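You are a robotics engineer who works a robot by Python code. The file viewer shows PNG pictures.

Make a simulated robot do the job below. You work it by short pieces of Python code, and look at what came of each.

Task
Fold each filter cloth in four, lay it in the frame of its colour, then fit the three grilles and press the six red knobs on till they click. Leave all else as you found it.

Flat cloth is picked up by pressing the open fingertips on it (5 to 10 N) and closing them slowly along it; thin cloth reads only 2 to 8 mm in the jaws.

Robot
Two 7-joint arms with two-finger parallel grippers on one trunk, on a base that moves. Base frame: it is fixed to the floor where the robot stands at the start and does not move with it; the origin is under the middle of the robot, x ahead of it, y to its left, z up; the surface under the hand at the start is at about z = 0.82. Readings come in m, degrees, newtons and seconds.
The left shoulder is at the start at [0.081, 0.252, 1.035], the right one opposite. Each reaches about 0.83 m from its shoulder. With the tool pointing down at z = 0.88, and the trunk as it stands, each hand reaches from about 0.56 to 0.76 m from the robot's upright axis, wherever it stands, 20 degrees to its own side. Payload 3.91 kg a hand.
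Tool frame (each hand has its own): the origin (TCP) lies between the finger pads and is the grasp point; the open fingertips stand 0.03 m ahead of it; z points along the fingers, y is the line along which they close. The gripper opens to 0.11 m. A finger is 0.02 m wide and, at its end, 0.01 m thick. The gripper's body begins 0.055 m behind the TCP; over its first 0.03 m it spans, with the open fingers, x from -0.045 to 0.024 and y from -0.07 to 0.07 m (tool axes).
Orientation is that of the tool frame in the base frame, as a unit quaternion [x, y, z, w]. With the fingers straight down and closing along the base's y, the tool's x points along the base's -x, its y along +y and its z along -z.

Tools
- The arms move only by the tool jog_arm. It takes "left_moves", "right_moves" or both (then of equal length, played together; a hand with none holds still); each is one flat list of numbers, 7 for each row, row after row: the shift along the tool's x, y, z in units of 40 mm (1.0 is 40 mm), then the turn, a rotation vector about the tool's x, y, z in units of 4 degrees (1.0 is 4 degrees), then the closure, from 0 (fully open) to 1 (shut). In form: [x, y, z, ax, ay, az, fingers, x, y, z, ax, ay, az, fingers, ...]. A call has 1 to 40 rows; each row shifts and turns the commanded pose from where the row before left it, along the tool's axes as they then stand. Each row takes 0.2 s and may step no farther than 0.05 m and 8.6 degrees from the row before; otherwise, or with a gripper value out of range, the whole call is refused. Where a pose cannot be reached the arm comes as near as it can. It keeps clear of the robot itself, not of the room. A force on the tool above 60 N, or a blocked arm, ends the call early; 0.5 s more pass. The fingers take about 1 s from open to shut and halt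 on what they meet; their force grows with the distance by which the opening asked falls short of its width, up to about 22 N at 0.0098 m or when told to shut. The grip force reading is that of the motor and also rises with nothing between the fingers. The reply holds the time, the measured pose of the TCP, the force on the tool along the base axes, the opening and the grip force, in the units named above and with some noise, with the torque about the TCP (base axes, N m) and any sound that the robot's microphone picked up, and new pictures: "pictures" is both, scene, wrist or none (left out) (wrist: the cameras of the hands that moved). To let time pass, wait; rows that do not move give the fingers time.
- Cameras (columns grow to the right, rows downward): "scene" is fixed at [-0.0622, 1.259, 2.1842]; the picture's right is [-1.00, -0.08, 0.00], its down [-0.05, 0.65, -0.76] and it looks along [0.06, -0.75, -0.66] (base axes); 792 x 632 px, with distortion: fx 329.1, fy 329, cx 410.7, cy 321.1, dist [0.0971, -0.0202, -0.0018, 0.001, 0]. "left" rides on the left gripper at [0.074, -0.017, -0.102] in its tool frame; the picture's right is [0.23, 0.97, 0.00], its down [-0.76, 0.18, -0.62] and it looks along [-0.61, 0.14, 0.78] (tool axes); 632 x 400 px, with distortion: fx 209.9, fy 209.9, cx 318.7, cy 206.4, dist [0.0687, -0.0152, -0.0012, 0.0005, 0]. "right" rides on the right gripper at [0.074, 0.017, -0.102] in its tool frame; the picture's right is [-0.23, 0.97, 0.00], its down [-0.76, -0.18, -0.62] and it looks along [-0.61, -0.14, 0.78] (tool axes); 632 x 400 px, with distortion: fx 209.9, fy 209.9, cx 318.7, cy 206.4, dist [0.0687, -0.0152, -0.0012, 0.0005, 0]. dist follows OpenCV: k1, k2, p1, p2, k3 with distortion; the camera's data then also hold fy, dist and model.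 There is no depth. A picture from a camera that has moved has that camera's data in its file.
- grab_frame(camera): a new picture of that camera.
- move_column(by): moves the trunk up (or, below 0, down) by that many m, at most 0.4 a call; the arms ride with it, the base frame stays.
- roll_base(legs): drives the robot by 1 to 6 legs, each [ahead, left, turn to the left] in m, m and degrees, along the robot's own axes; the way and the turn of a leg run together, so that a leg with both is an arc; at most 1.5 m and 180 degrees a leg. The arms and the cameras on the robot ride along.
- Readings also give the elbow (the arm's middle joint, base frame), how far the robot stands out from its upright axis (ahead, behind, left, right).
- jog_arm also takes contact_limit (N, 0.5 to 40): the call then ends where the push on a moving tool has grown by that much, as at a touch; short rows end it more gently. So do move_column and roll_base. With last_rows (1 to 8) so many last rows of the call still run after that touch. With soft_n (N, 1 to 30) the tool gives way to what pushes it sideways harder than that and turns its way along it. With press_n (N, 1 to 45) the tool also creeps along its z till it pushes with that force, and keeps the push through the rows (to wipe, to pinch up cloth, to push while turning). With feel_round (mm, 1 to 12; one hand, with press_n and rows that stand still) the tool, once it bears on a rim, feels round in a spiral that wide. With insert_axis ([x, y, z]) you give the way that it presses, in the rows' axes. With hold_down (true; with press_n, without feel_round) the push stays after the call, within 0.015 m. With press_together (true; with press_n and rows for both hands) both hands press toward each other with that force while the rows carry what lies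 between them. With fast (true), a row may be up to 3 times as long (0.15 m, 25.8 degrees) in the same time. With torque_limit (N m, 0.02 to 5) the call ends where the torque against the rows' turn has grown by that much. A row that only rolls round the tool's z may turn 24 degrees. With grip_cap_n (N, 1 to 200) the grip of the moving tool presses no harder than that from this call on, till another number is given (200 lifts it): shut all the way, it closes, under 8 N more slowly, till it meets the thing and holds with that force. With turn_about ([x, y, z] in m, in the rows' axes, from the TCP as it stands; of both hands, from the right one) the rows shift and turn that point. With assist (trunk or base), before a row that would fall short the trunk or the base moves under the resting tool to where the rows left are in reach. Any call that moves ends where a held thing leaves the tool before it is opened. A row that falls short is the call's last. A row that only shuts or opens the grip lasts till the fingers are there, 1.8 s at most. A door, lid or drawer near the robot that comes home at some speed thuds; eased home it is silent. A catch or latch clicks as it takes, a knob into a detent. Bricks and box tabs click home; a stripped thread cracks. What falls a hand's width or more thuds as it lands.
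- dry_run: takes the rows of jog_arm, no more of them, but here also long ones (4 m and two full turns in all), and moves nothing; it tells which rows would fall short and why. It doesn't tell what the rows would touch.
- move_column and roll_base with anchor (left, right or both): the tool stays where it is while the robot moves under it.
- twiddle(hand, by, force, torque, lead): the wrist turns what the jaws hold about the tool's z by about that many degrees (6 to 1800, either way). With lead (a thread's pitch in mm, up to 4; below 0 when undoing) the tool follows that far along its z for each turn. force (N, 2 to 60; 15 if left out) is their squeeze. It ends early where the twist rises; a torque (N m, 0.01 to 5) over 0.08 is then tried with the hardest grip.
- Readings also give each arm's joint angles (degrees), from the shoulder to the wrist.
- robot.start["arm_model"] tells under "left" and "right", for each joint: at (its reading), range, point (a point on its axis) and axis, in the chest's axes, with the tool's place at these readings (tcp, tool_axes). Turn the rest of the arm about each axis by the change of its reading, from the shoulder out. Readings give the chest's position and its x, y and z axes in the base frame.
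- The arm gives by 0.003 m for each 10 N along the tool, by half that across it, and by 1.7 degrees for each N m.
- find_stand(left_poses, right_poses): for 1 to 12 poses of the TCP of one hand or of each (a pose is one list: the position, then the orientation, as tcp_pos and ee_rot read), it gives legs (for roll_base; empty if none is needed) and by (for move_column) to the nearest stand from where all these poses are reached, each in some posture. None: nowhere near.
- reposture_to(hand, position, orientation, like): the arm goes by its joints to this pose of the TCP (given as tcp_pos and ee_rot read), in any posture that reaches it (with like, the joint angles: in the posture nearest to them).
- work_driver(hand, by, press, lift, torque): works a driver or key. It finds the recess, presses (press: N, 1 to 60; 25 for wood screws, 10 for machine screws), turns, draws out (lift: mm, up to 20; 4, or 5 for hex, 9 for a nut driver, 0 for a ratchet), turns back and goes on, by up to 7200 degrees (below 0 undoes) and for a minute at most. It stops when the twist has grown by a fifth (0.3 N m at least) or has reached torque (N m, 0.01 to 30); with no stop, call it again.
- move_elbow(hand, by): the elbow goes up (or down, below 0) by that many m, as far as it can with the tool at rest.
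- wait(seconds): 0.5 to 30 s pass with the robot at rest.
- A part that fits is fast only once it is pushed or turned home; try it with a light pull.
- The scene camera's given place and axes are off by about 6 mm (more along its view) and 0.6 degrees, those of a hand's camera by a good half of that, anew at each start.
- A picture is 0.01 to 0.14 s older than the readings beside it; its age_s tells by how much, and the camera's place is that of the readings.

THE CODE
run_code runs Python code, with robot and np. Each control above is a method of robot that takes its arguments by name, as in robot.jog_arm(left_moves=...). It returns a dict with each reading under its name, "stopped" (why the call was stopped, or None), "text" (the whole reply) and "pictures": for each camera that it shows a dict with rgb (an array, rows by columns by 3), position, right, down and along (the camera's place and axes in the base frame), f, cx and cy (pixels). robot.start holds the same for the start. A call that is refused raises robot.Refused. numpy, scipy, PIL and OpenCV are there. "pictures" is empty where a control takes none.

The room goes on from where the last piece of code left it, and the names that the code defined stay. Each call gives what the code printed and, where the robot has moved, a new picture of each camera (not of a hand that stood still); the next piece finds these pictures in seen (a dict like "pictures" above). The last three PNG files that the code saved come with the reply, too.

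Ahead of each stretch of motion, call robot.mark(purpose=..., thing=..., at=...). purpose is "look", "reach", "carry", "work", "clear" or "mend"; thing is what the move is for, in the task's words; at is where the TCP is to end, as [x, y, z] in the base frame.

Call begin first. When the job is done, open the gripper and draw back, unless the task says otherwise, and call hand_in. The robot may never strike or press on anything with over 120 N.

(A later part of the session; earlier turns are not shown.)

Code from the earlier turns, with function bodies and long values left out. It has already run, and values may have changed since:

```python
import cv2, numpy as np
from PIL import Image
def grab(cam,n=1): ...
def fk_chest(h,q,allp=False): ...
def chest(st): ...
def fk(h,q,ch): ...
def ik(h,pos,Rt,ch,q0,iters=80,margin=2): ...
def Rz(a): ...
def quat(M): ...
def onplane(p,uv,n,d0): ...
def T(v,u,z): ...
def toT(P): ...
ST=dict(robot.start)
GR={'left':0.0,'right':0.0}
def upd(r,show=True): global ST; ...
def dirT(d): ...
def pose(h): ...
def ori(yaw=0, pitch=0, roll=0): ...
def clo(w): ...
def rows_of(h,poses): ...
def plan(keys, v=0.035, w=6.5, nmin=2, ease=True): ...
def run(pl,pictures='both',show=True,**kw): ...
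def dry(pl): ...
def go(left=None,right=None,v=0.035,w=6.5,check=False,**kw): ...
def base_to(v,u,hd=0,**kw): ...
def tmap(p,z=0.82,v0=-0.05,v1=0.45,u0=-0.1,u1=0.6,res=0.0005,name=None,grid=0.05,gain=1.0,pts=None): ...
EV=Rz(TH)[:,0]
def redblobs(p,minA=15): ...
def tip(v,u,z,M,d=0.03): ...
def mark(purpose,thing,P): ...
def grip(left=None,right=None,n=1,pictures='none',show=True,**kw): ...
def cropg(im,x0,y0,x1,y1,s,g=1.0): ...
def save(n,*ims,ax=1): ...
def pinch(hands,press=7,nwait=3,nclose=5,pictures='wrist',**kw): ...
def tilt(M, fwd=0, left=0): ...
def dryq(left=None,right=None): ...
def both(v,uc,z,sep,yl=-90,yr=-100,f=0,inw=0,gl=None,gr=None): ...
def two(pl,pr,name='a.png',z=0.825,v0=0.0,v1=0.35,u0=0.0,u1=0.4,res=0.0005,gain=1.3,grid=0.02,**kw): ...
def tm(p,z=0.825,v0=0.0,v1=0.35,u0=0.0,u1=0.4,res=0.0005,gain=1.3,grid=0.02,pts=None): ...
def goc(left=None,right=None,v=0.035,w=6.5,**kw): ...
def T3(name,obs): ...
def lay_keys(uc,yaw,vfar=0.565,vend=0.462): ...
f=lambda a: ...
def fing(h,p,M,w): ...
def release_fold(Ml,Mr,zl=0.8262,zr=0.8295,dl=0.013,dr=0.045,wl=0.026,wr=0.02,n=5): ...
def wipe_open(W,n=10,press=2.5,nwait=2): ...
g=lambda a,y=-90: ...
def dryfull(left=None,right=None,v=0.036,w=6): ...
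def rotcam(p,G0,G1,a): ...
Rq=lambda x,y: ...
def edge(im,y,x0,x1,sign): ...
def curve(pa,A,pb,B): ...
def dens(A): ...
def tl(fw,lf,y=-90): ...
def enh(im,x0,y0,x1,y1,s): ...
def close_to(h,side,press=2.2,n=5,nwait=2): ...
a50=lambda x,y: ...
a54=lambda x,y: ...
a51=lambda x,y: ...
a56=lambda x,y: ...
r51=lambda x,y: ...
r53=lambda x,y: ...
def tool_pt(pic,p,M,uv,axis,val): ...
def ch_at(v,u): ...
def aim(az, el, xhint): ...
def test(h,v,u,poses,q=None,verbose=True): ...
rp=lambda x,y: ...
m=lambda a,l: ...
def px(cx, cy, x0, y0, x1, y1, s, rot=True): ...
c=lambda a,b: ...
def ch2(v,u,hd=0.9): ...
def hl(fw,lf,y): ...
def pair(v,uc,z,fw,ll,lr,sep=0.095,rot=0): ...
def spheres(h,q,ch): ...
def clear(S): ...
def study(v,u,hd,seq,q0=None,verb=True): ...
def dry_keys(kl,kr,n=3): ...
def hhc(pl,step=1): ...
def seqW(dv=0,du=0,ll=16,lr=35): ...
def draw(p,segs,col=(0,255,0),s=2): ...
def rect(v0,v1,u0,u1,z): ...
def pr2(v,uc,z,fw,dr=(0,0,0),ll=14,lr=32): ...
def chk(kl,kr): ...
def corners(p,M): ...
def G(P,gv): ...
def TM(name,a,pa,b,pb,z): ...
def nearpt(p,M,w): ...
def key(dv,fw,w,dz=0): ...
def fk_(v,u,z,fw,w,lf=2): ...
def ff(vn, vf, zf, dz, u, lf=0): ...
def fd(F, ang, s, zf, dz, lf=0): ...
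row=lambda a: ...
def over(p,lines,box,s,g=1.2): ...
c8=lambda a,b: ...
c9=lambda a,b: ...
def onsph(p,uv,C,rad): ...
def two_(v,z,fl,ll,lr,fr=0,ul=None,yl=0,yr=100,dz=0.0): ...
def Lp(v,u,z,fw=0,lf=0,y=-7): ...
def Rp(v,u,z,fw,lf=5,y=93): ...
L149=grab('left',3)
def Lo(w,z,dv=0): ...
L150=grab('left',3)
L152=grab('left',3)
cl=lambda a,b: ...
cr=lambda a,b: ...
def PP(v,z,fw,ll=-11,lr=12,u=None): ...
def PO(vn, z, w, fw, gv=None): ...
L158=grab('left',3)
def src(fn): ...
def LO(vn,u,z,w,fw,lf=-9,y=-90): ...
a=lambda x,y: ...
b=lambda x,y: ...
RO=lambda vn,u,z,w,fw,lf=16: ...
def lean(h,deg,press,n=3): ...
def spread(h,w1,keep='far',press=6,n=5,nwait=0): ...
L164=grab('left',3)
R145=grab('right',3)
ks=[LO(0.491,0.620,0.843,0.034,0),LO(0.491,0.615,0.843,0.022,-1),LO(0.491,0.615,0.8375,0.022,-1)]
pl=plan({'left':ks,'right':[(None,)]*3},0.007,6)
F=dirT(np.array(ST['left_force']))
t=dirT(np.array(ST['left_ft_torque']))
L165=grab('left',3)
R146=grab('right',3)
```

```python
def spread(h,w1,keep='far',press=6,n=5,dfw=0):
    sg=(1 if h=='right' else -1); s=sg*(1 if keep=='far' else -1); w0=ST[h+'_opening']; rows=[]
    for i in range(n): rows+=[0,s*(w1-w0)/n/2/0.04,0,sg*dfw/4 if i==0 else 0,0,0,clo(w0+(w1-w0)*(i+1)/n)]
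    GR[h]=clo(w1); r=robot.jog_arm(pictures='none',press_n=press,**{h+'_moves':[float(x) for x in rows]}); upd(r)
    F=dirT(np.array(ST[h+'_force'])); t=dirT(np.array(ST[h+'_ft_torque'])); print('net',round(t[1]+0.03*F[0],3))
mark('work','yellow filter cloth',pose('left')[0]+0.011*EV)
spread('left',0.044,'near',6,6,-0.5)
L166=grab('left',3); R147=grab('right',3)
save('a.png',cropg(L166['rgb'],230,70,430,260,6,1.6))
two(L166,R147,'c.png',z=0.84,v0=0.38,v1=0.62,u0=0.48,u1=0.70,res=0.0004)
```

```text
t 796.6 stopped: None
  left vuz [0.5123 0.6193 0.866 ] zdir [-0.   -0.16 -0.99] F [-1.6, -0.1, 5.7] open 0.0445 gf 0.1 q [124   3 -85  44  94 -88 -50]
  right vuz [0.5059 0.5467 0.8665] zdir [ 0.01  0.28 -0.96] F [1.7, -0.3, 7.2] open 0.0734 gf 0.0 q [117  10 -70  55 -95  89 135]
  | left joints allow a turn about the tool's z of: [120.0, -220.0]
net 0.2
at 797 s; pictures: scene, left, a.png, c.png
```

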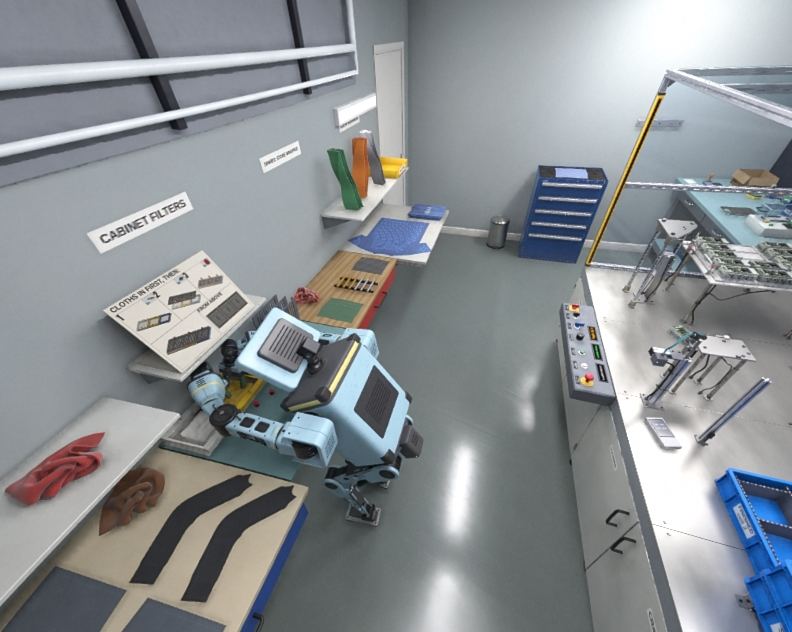

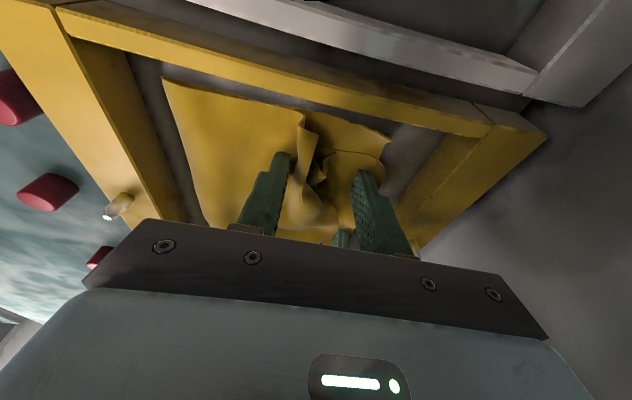

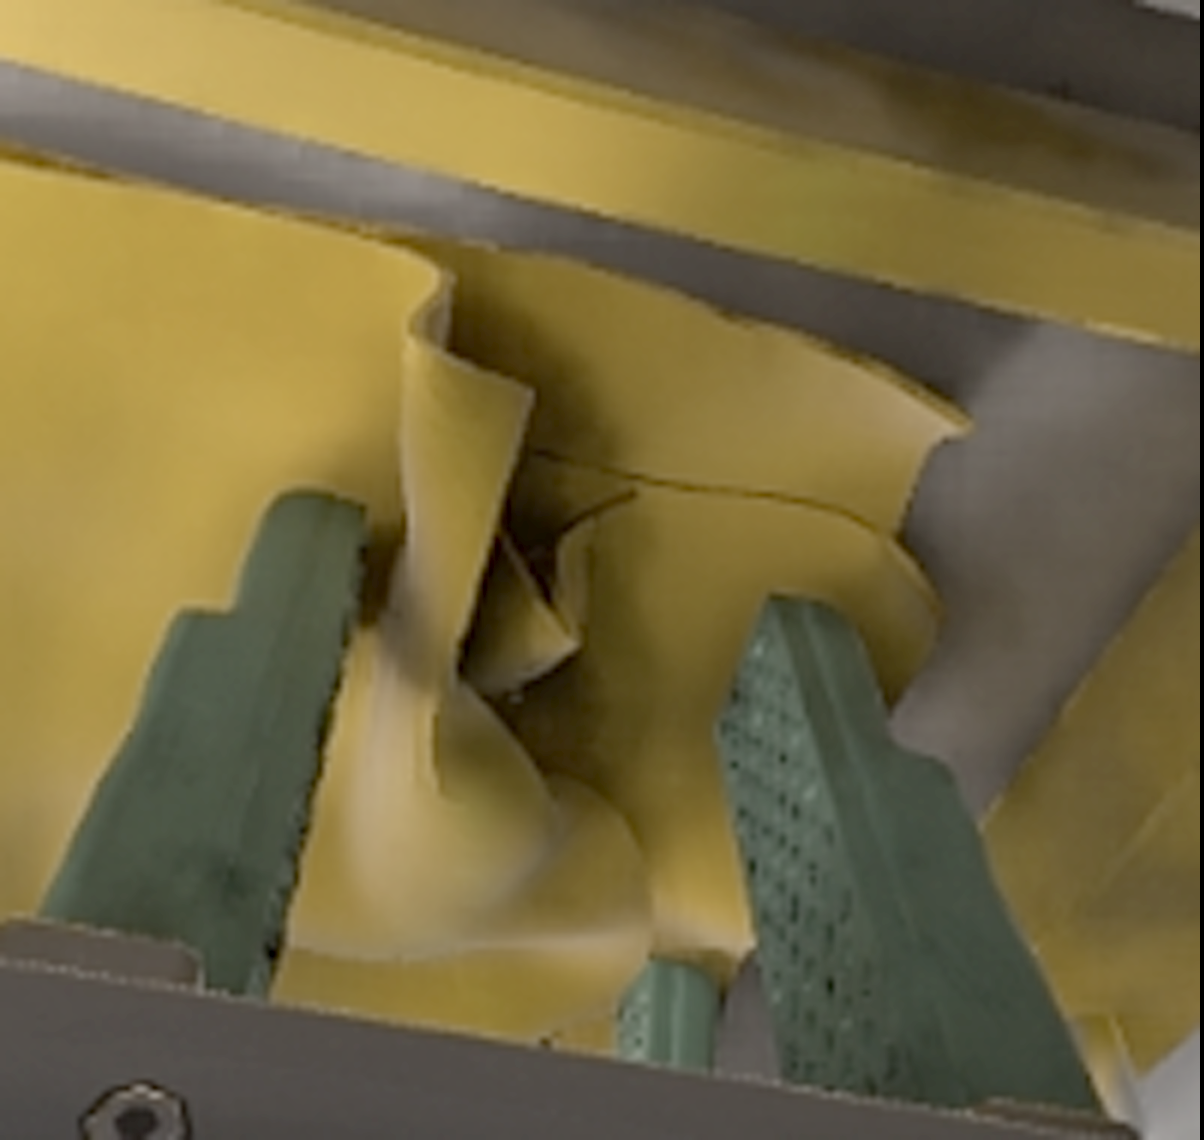

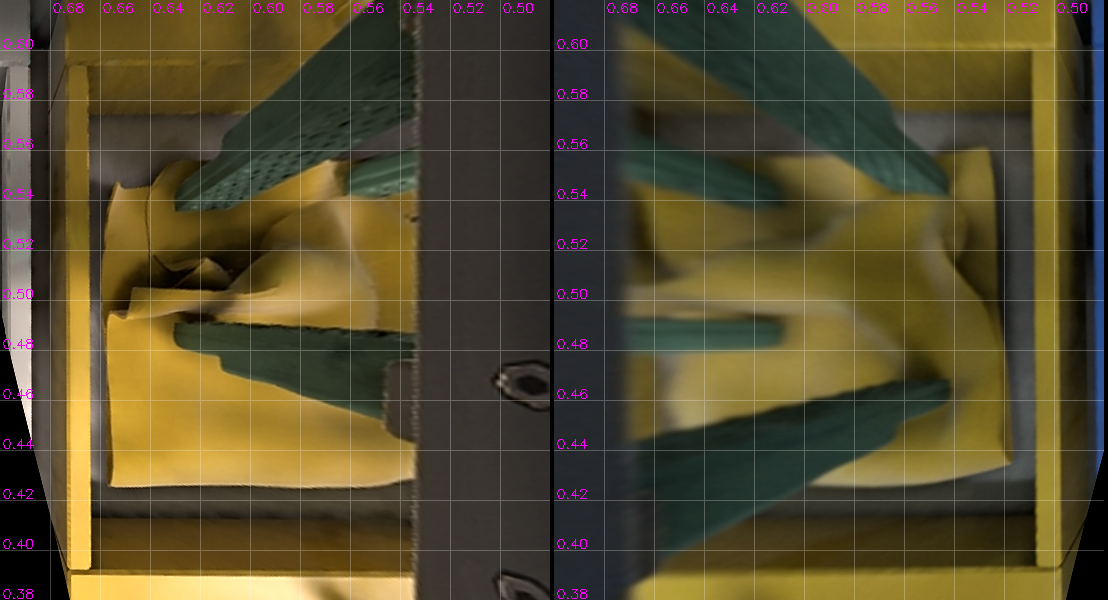

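```python
def LC(vc,u,z,w,fw,lf=-8): return LO(vc-w/2,u,z,w,fw,lf)
ks=[LC(0.511,0.620,0.874,0.040,0),LC(0.478,0.630,0.874,0.004,0),LC(0.477,0.630,0.855,0.003,0),LC(0.503,0.630,0.851,0.003,0),LC(0.520,0.630,0.8455,0.003,0),LC(0.528,0.630,0.840,0.003,0)]
pl=plan({'left':ks,'right':[(None,)]*6},0.01,6); print(len(pl['left']),min(hhc(pl,2)))
mark('work','yellow filter cloth',ks[-1][0])
goc(left=ks[:2],v=[0.014,0.01],pictures='none')
L167=grab('left',3)
save('a.png',cropg(L167['rgb'],250,50,450,240,6,1.6))
two(L167,grab('right',2),'c.png',z=0.84,v0=0.38,v1=0.62,u0=0.48,u1=0.70,res=0.0004)
```

```text
17 (0.015, 9, 10)
t 798.8 stopped: None
  left vuz [0.4783 0.6337 0.9004] zdir [ 0.01 -0.14 -0.99] F [0.0, -0.6, -0.8] open 0.0037 gf 0.1 q [127  11 -83  62  93 -91 -40]
  right vuz [0.5062 0.5467 0.8664] zdir [ 0.01  0.28 -0.96] F [0.9, -0.2, 7.3] open 0.0734 gf 0.0 q [117  10 -70  55 -95  89 135]
  | left joints allow a turn about the tool's z of: [130.0, -210.0]
at 799 s; pictures: scene, left, a.png, c.png
```

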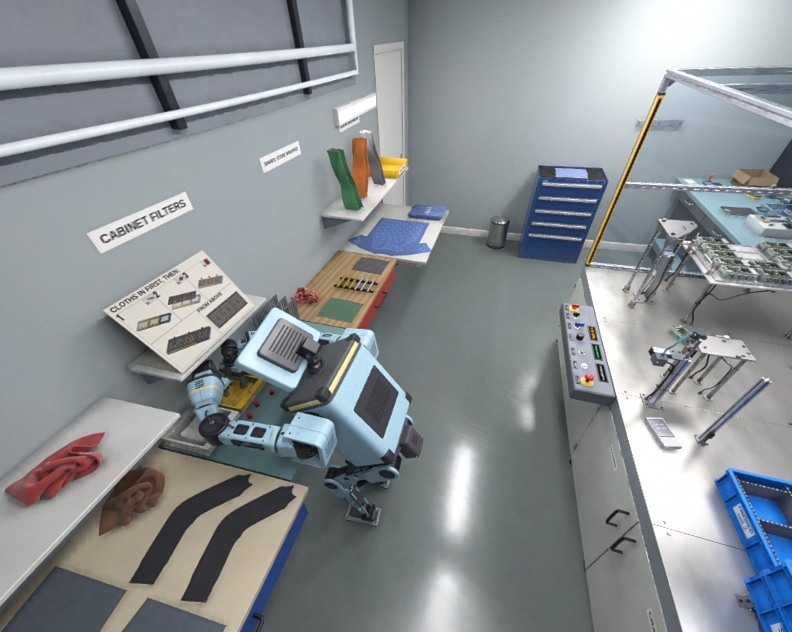

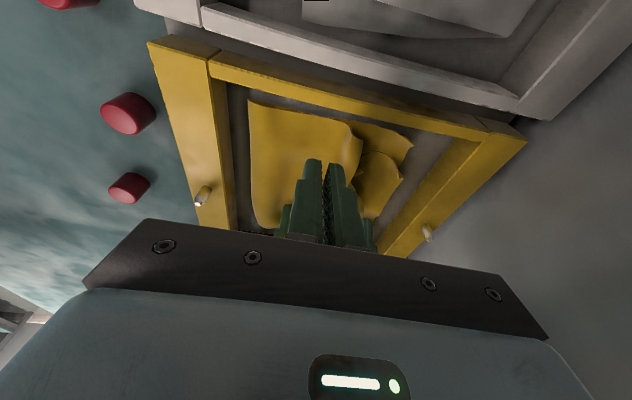

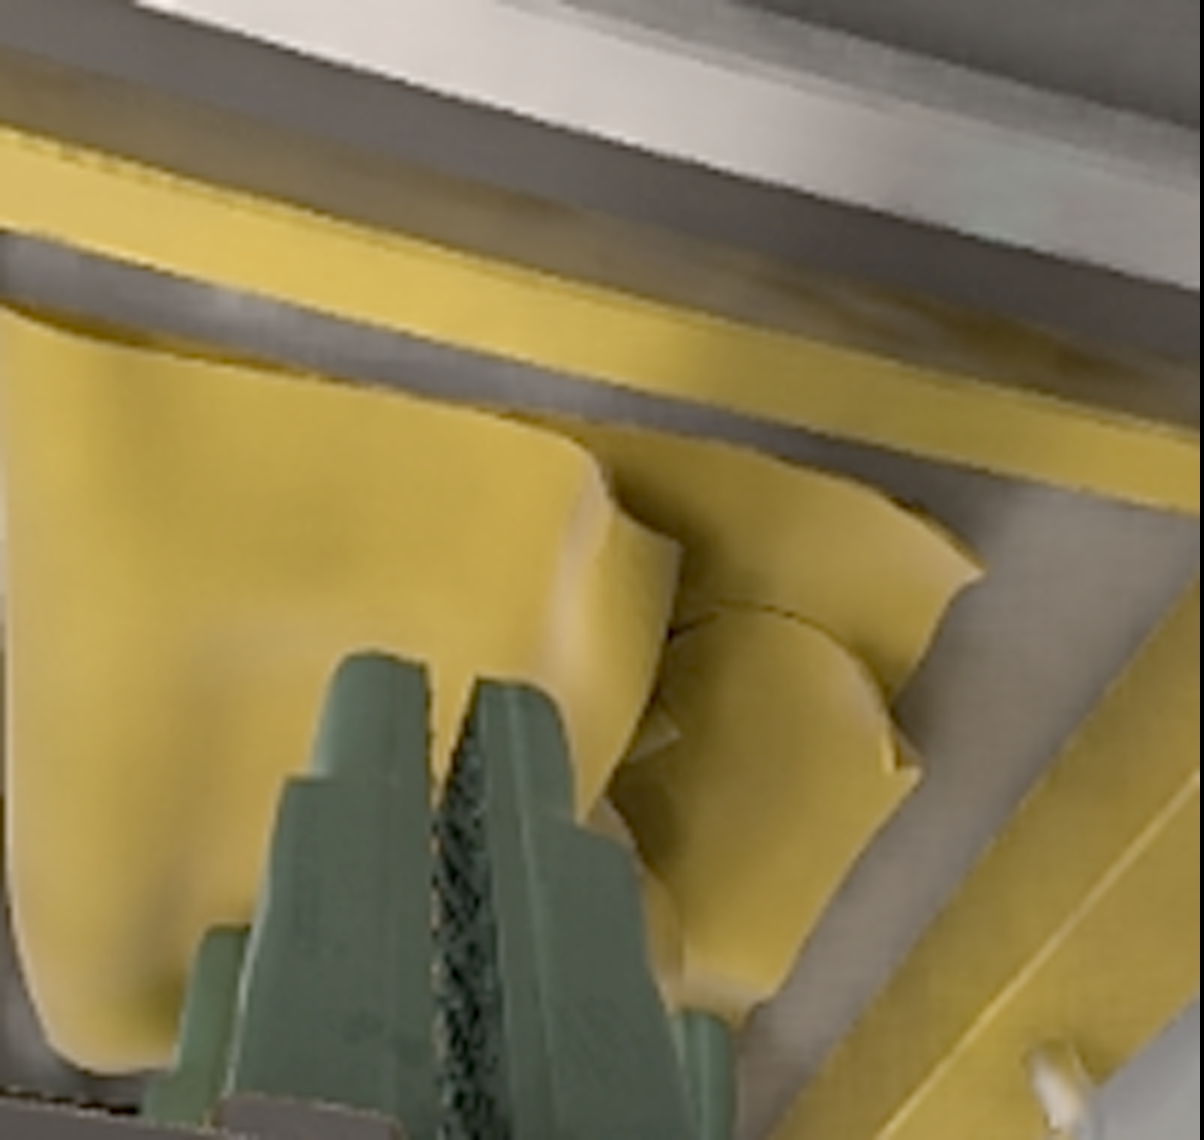

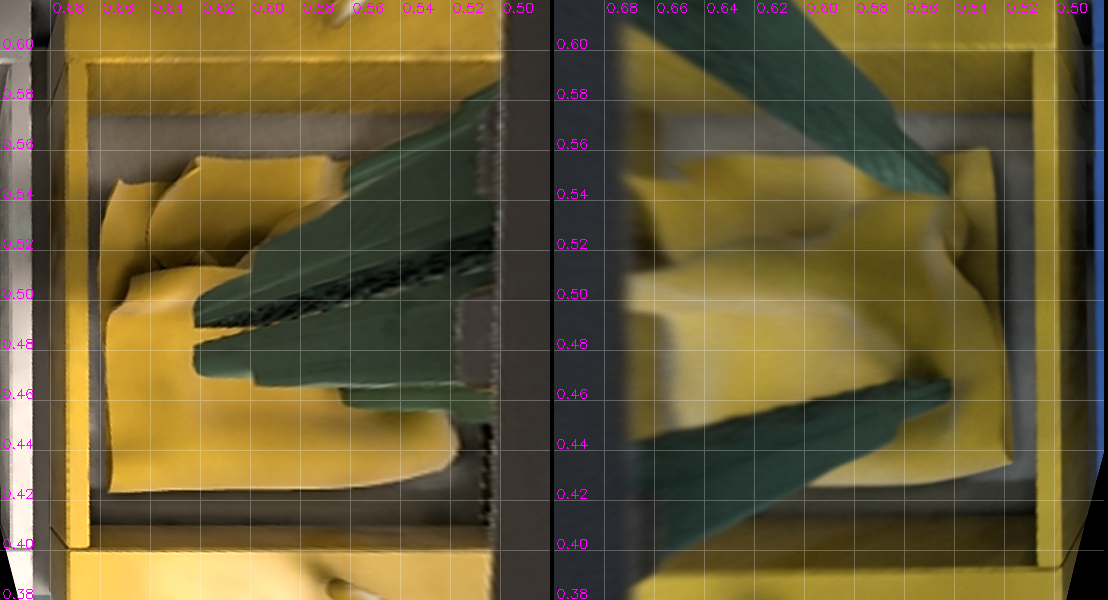

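```python
ks=[LC(0.476,0.630,0.853,0.003,0),LC(0.503,0.630,0.849,0.003,0),LC(0.512,0.630,0.8465,0.003,0)]
goc(left=ks,v=[0.01,0.008,0.006],pictures='none')
L168=grab('left',3)
save('a.png',cropg(L168['rgb'],230,60,430,250,6,1.6))
two(L168,grab('right',2),'c.png',z=0.84,v0=0.38,v1=0.62,u0=0.48,u1=0.70,res=0.0004)
```

```text
t 801.1 stopped: None
  left vuz [0.5124 0.6352 0.8761] zdir [-0.01 -0.14 -0.99] F [0.0, -0.5, -0.8] open 0.0037 gf 0.1 q [125   5 -84  46  93 -90 -50]
  right vuz [0.5062 0.5467 0.8664] zdir [ 0.01  0.28 -0.96] F [0.7, -0.4, 7.7] open 0.0734 gf 0.1 q [117  10 -70  55 -95  89 135]
  | left joints allow a turn about the tool's z of: [120.0, -220.0]
at 801 s; pictures: scene, left, a.png, c.png
```

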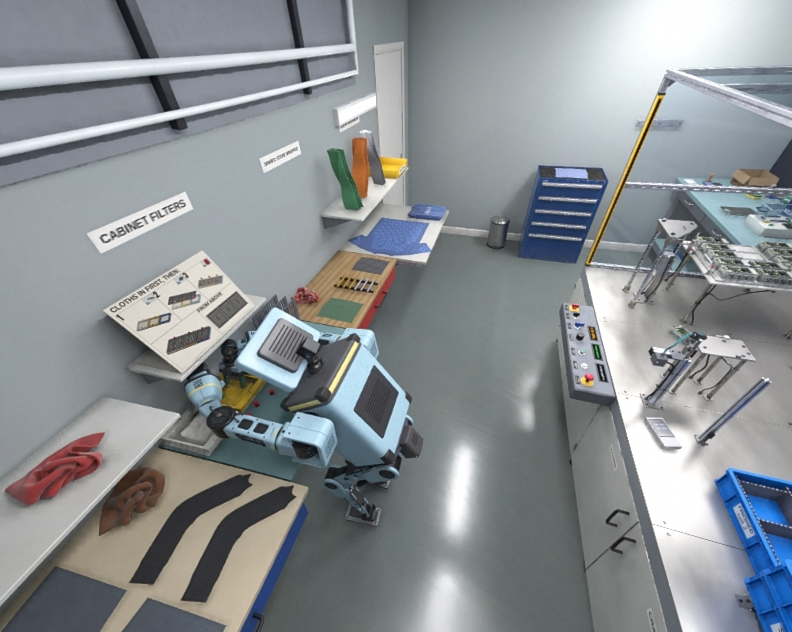

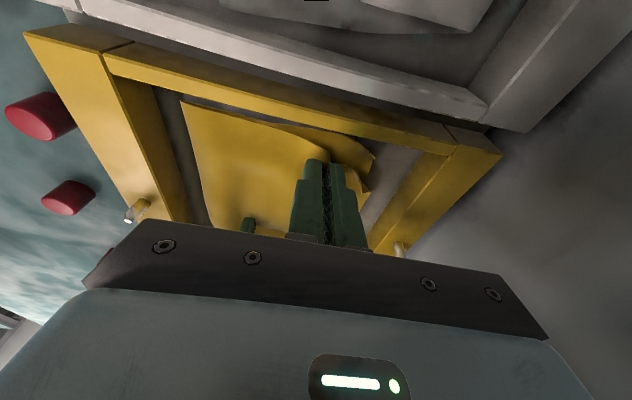

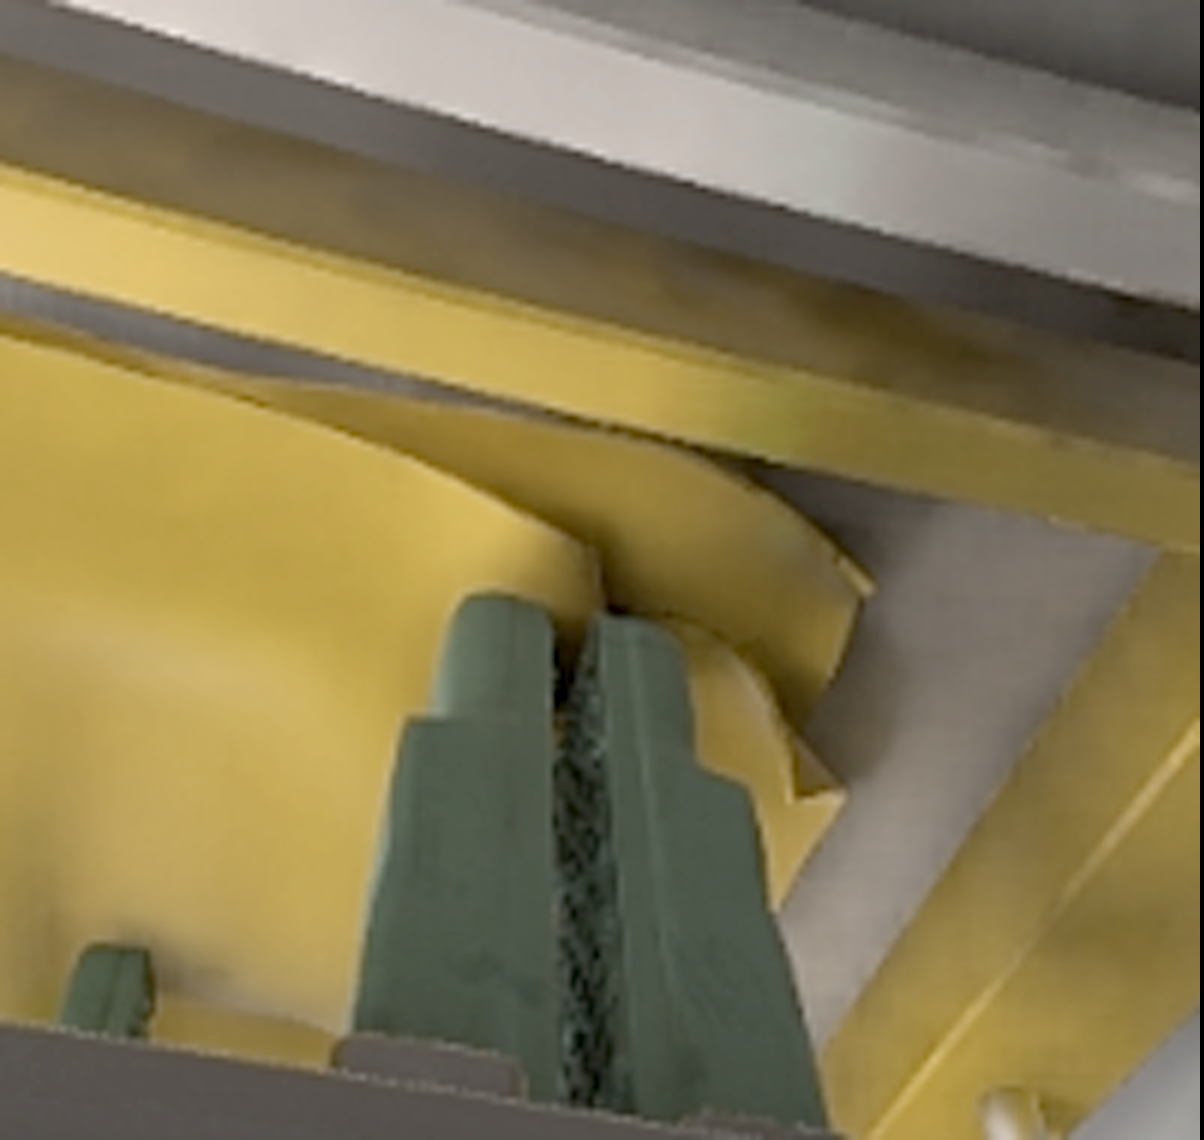

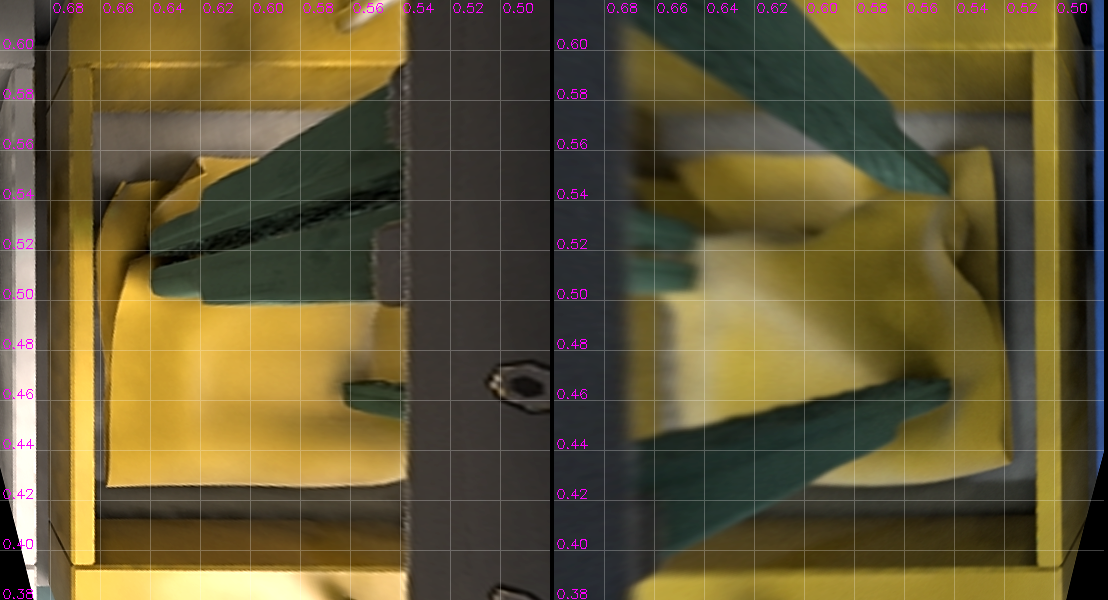

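```python
ims=[]
for i in range(140,160):
    p=globals().get(f'L{i}')
    if p is None: continue
    im=cv2.resize(p['rgb'][0:270,120:520],(400,270)).copy(); cv2.putText(im,f"L{i} "+str(toT(p['position']).round(2)),(5,20),0,0.5,(255,0,255),1); ims.append(im)
while len(ims)%4: ims.append(np.zeros_like(ims[0]))
Image.fromarray(np.vstack([np.hstack(ims[i:i+4]) for i in range(0,len(ims),4)])).save('a.png')
```

```text
at 801 s; pictures: a.png
```

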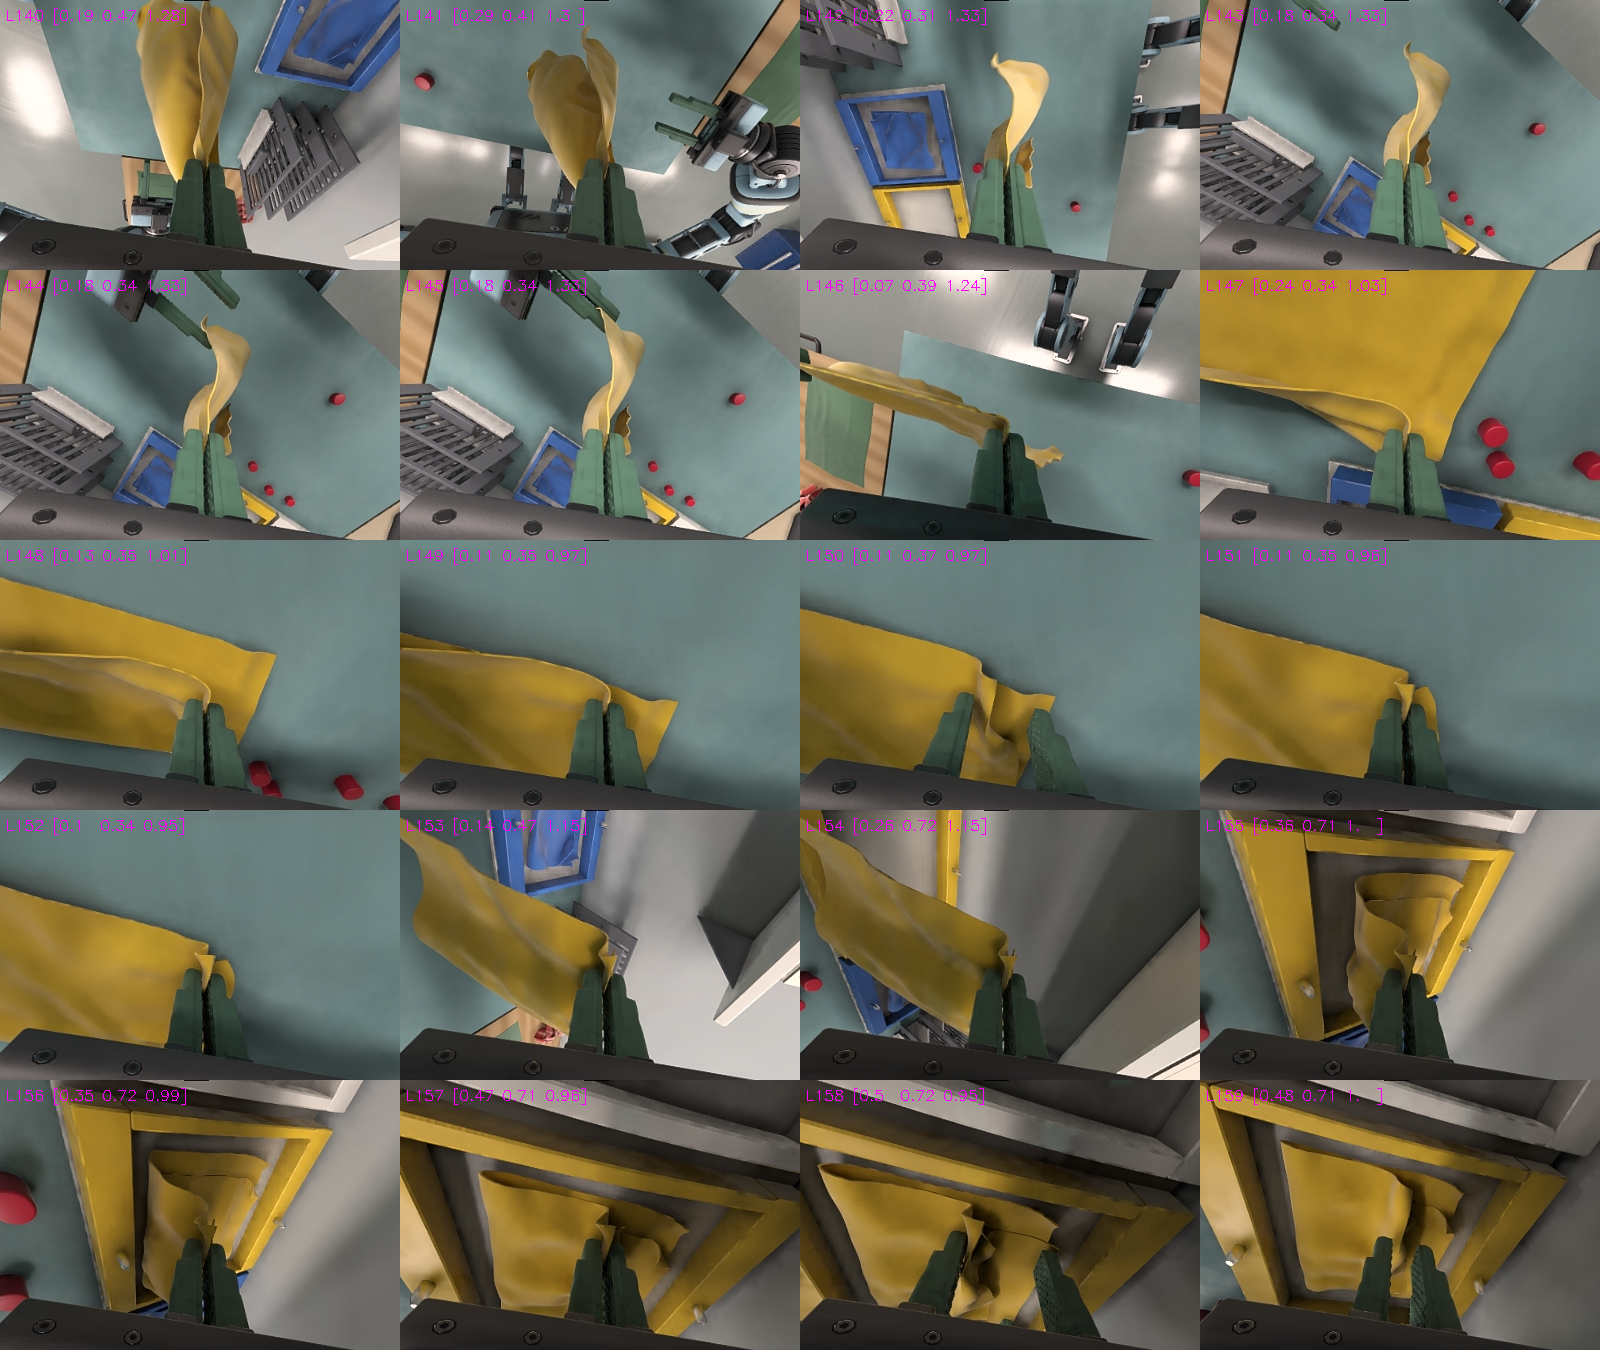

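```python
for n in ['L150','R131','R132','R133','R130']:
    p=globals().get(n); print(n,None if p is None else toT(p['position']).round(3))
for i in range(120,141):
    p=globals().get(f'R{i}')
    if p is not None: print(i,toT(p['position']).round(2),end='; ')
save('a.png',tm(L150,z=0.826,v0=0.0,v1=0.35,u0=0.0,u1=0.5,res=0.0006),tm(L149,z=0.826,v0=0.0,v1=0.35,u0=0.0,u1=0.5,res=0.0006))
save('b.png',cropg(L158['rgb'],120,60,400,260,5,1.6))
save('c.png',cropg(L150['rgb'],240,90,400,260,5,1.4),cropg(L152['rgb'],240,90,400,260,5,1.4))
```

```text
L150 [0.114 0.365 0.966]
R131 [0.136 0.089 1.004]
R132 [0.385 0.335 0.96 ]
R133 [0.381 0.331 0.933]
R130 [0.118 0.086 0.95 ]
120 [0.22 0.16 1.22]; 121 [0.19 0.01 0.99]; 122 [0.19 0.06 0.94]; 123 [0.19 0.06 0.94]; 124 [0.14 0.08 0.98]; 125 [0.13 0.17 0.98]; 126 [0.14 0.16 0.98]; 127 [0.1  0.04 1.19]; 128 [0.3  0.07 1.02]; 129 [0.15 0.09 0.99]; 130 [0.12 0.09 0.95]; 131 [0.14 0.09 1.  ]; 132 [0.39 0.33 0.96]; 133 [0.38 0.33 0.93]; 134 [0.14 0.18 1.15]; 135 [0.27 0.44 1.15]; 136 [0.36 0.43 1.  ]; 137 [0.35 0.43 0.99]; 138 [0.47 0.43 0.95]; 139 [0.5  0.43 0.95]; 140 [0.5  0.43 0.95];
at 801 s; pictures: a.png, b.png, c.png
```

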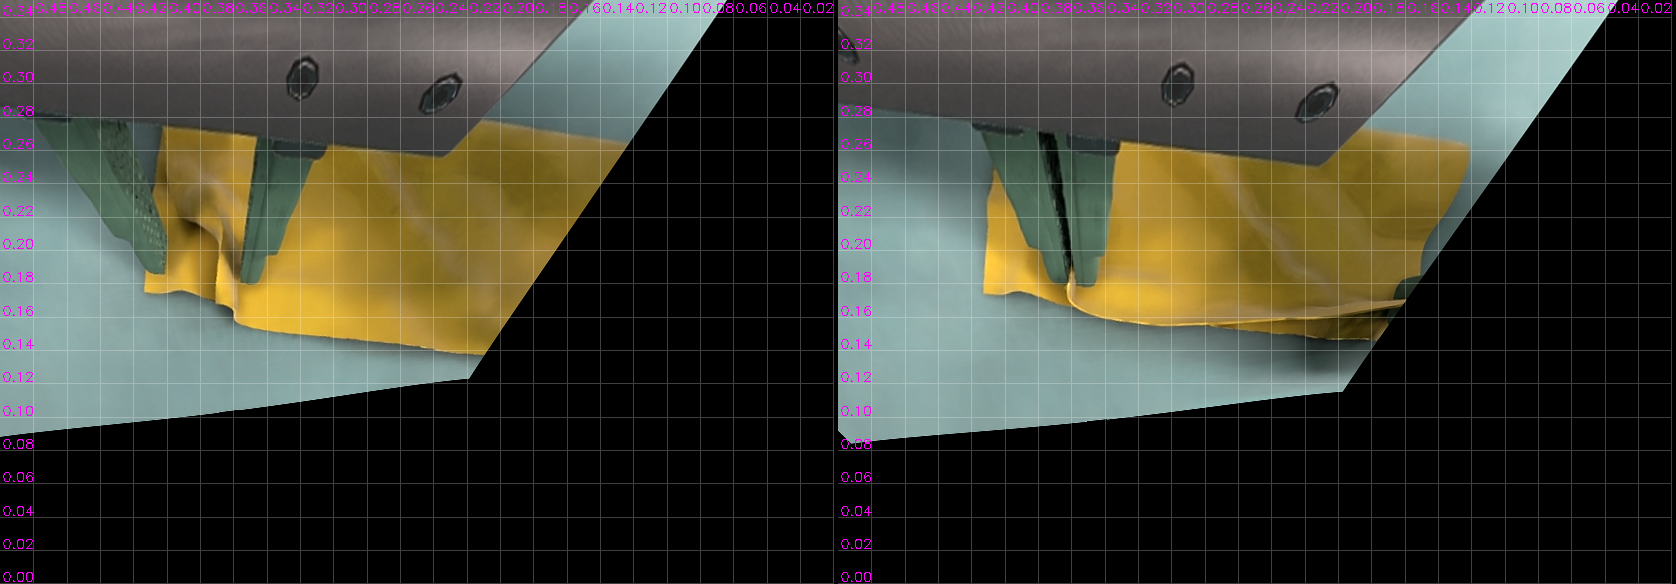

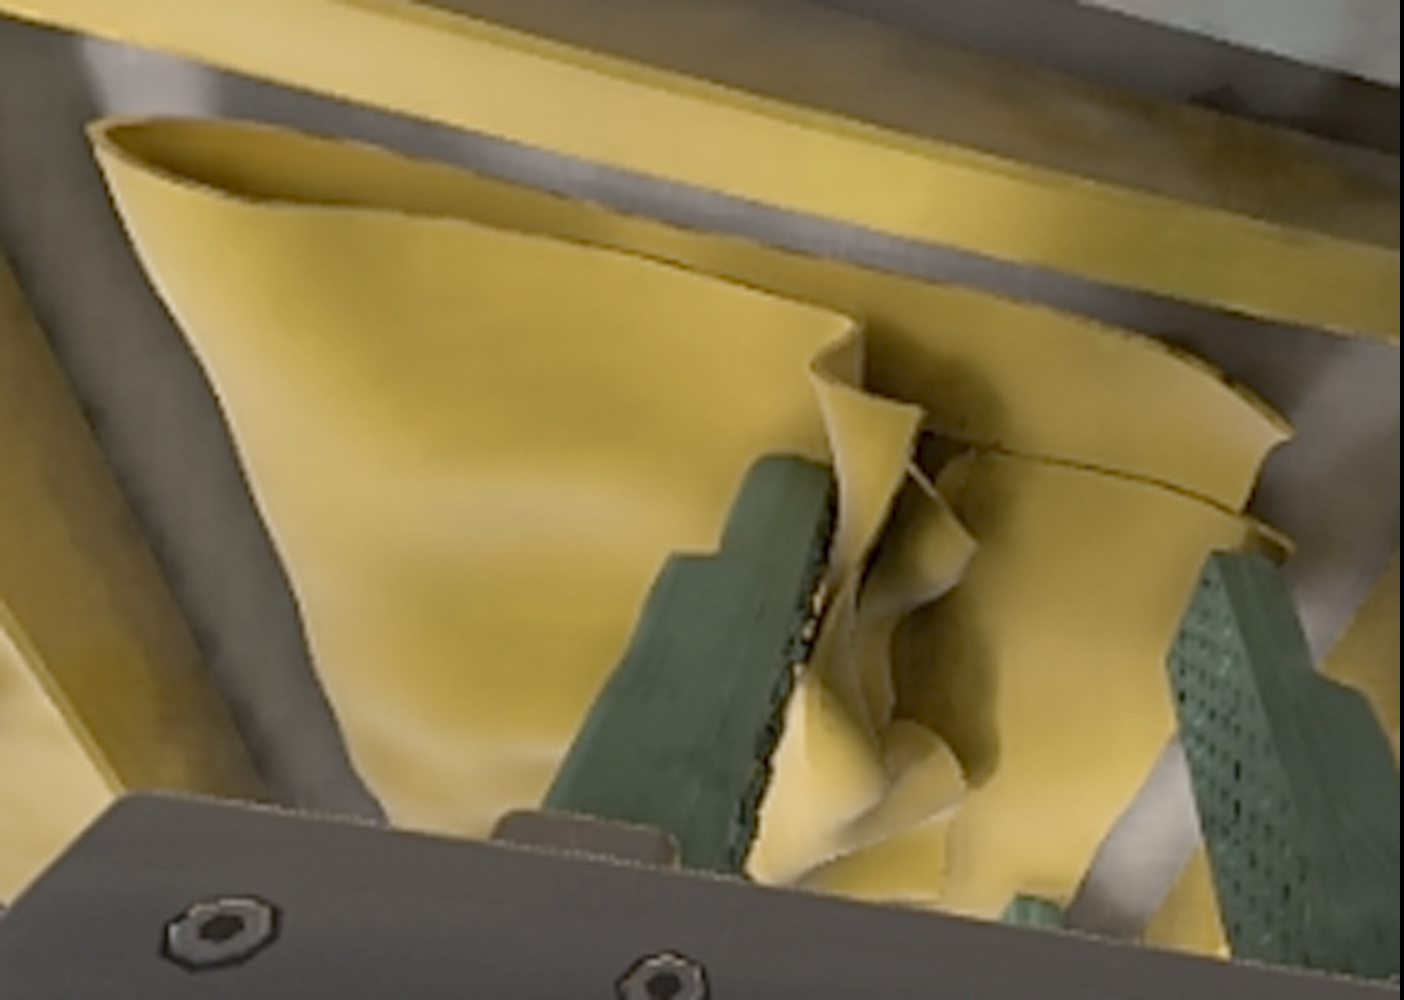

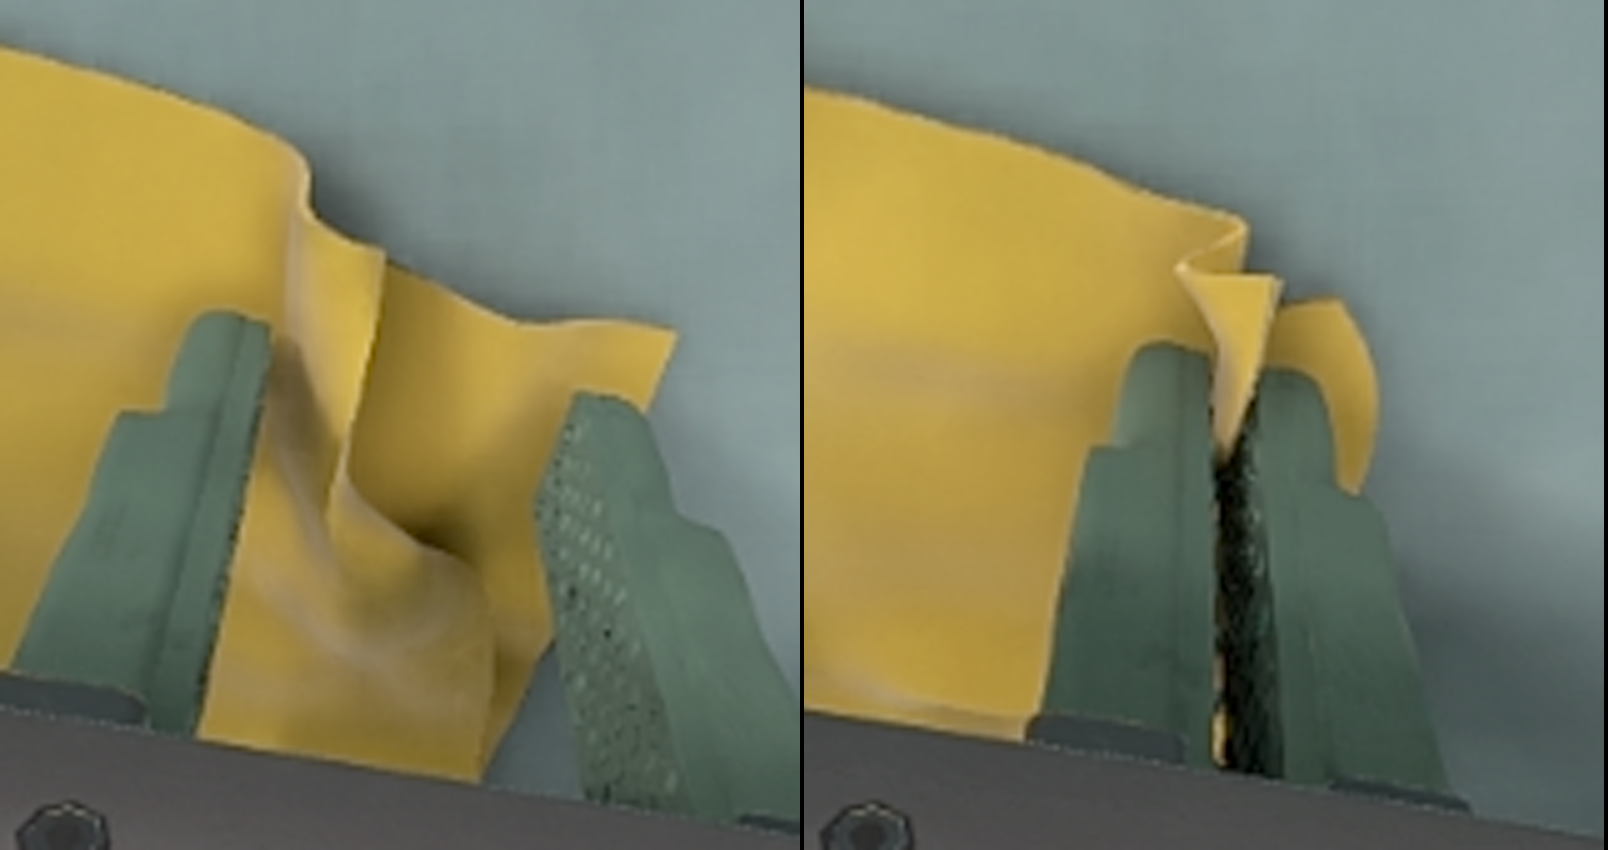

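```python
R148=grab('right',6)
save('a.png',cropg(R148['rgb'],250,160,370,260,9,1.9))
save('b.png',cropg(L168['rgb'],290,120,400,250,8,1.9))
```

```text
at 801 s; pictures: a.png, b.png
```

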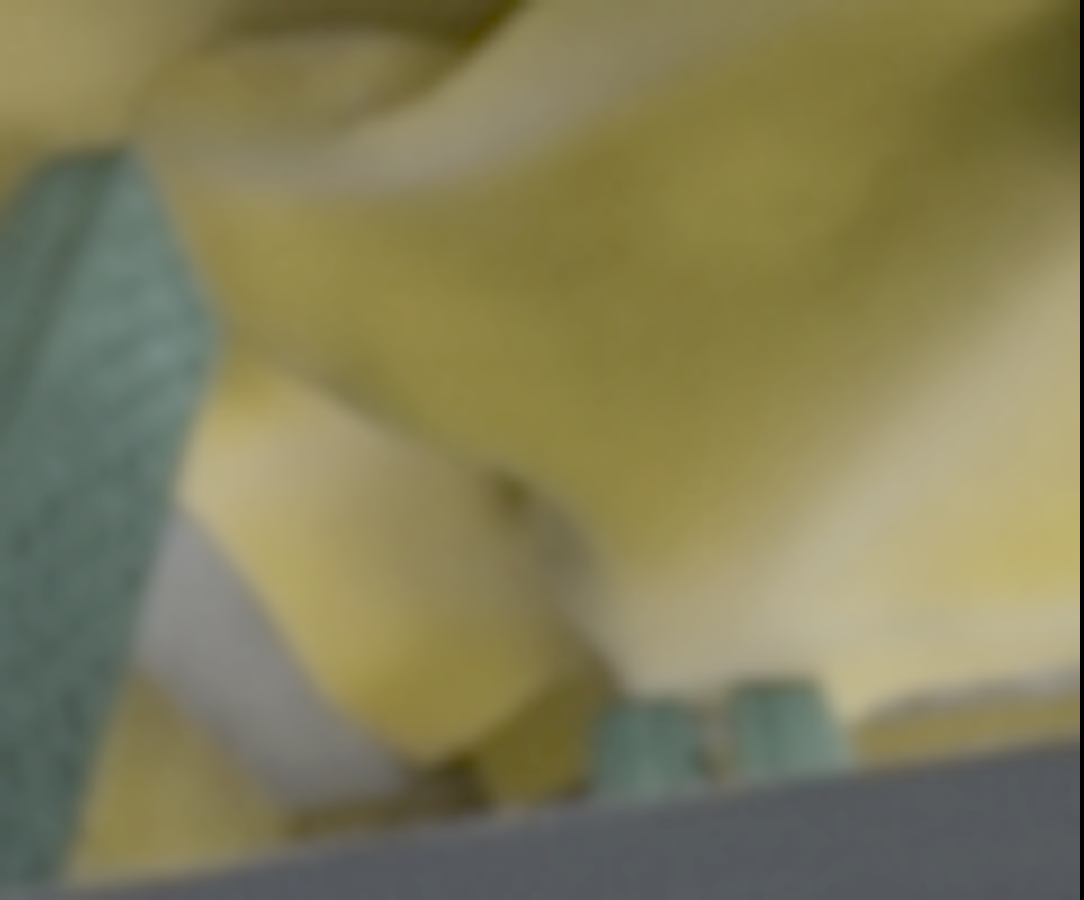

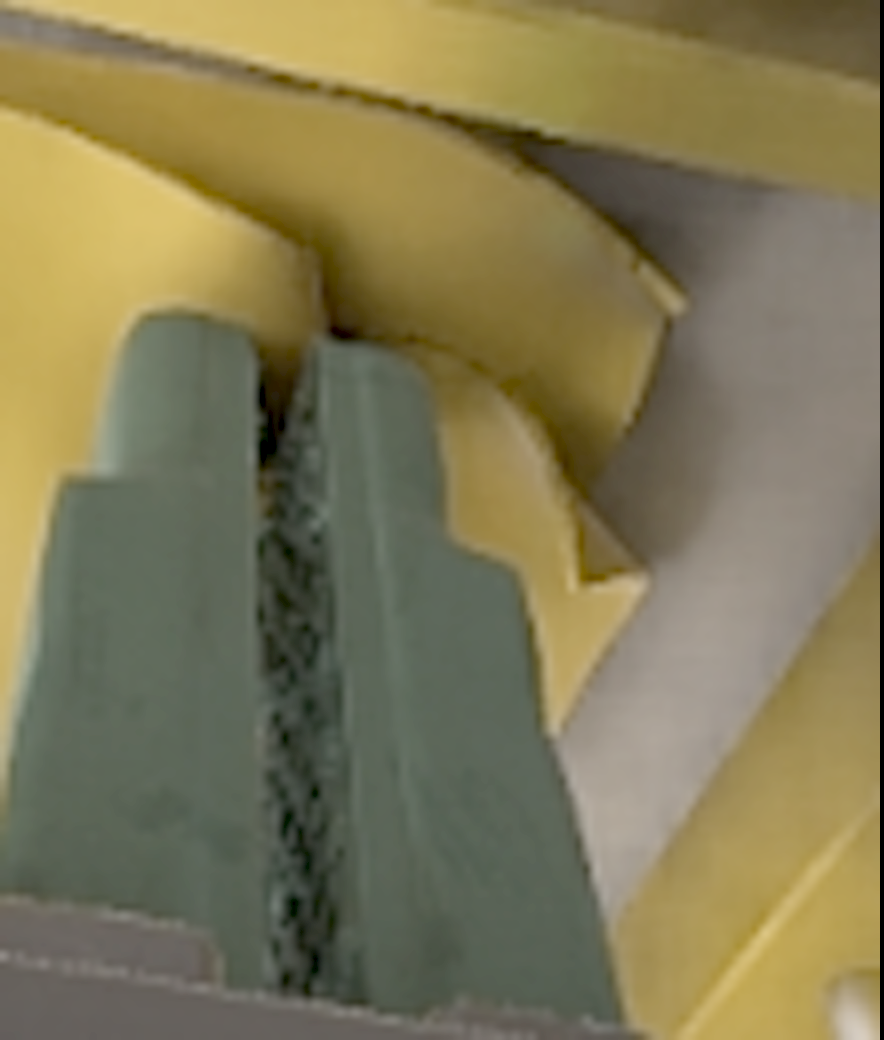

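```python
k=LC(0.5135,0.628,0.838,0.0037,0.3)
mark('work','yellow filter cloth',k[0]+0.012*EV)
goc(left=[k],v=0.004,pictures='none',show=False)
lean('left',0,6,2)
spread('left',0.028,'near',6,7,0)
L169=grab('left',3); R149=grab('right',3)
save('a.png',cropg(L169['rgb'],230,60,430,250,6,1.6))
two(L169,R149,'c.png',z=0.84,v0=0.38,v1=0.62,u0=0.48,u1=0.70,res=0.0004)
```

```text
F [0.83 0.47 6.  ] tq [ 0.026  0.076 -0.09 ] net 0.101 fw 0.31 [0.5135 0.6318 0.8667]
t 805.5 stopped: None
  left vuz [0.5251 0.6316 0.8664] zdir [ 0.01 -0.14 -0.99] F [-1.3, -0.8, 6.0] open 0.0279 gf 1.0 q [124   2 -84  39  92 -89 -54]
  right vuz [0.5059 0.5468 0.8665] zdir [ 0.01  0.28 -0.96] F [1.5, -0.7, 7.4] open 0.0734 gf 0.1 q [117  10 -70  55 -95  89 135]
  | left joints allow a turn about the tool's z of: [110.0, -220.0]
net 0.182
at 806 s; pictures: scene, left, a.png, c.png
```

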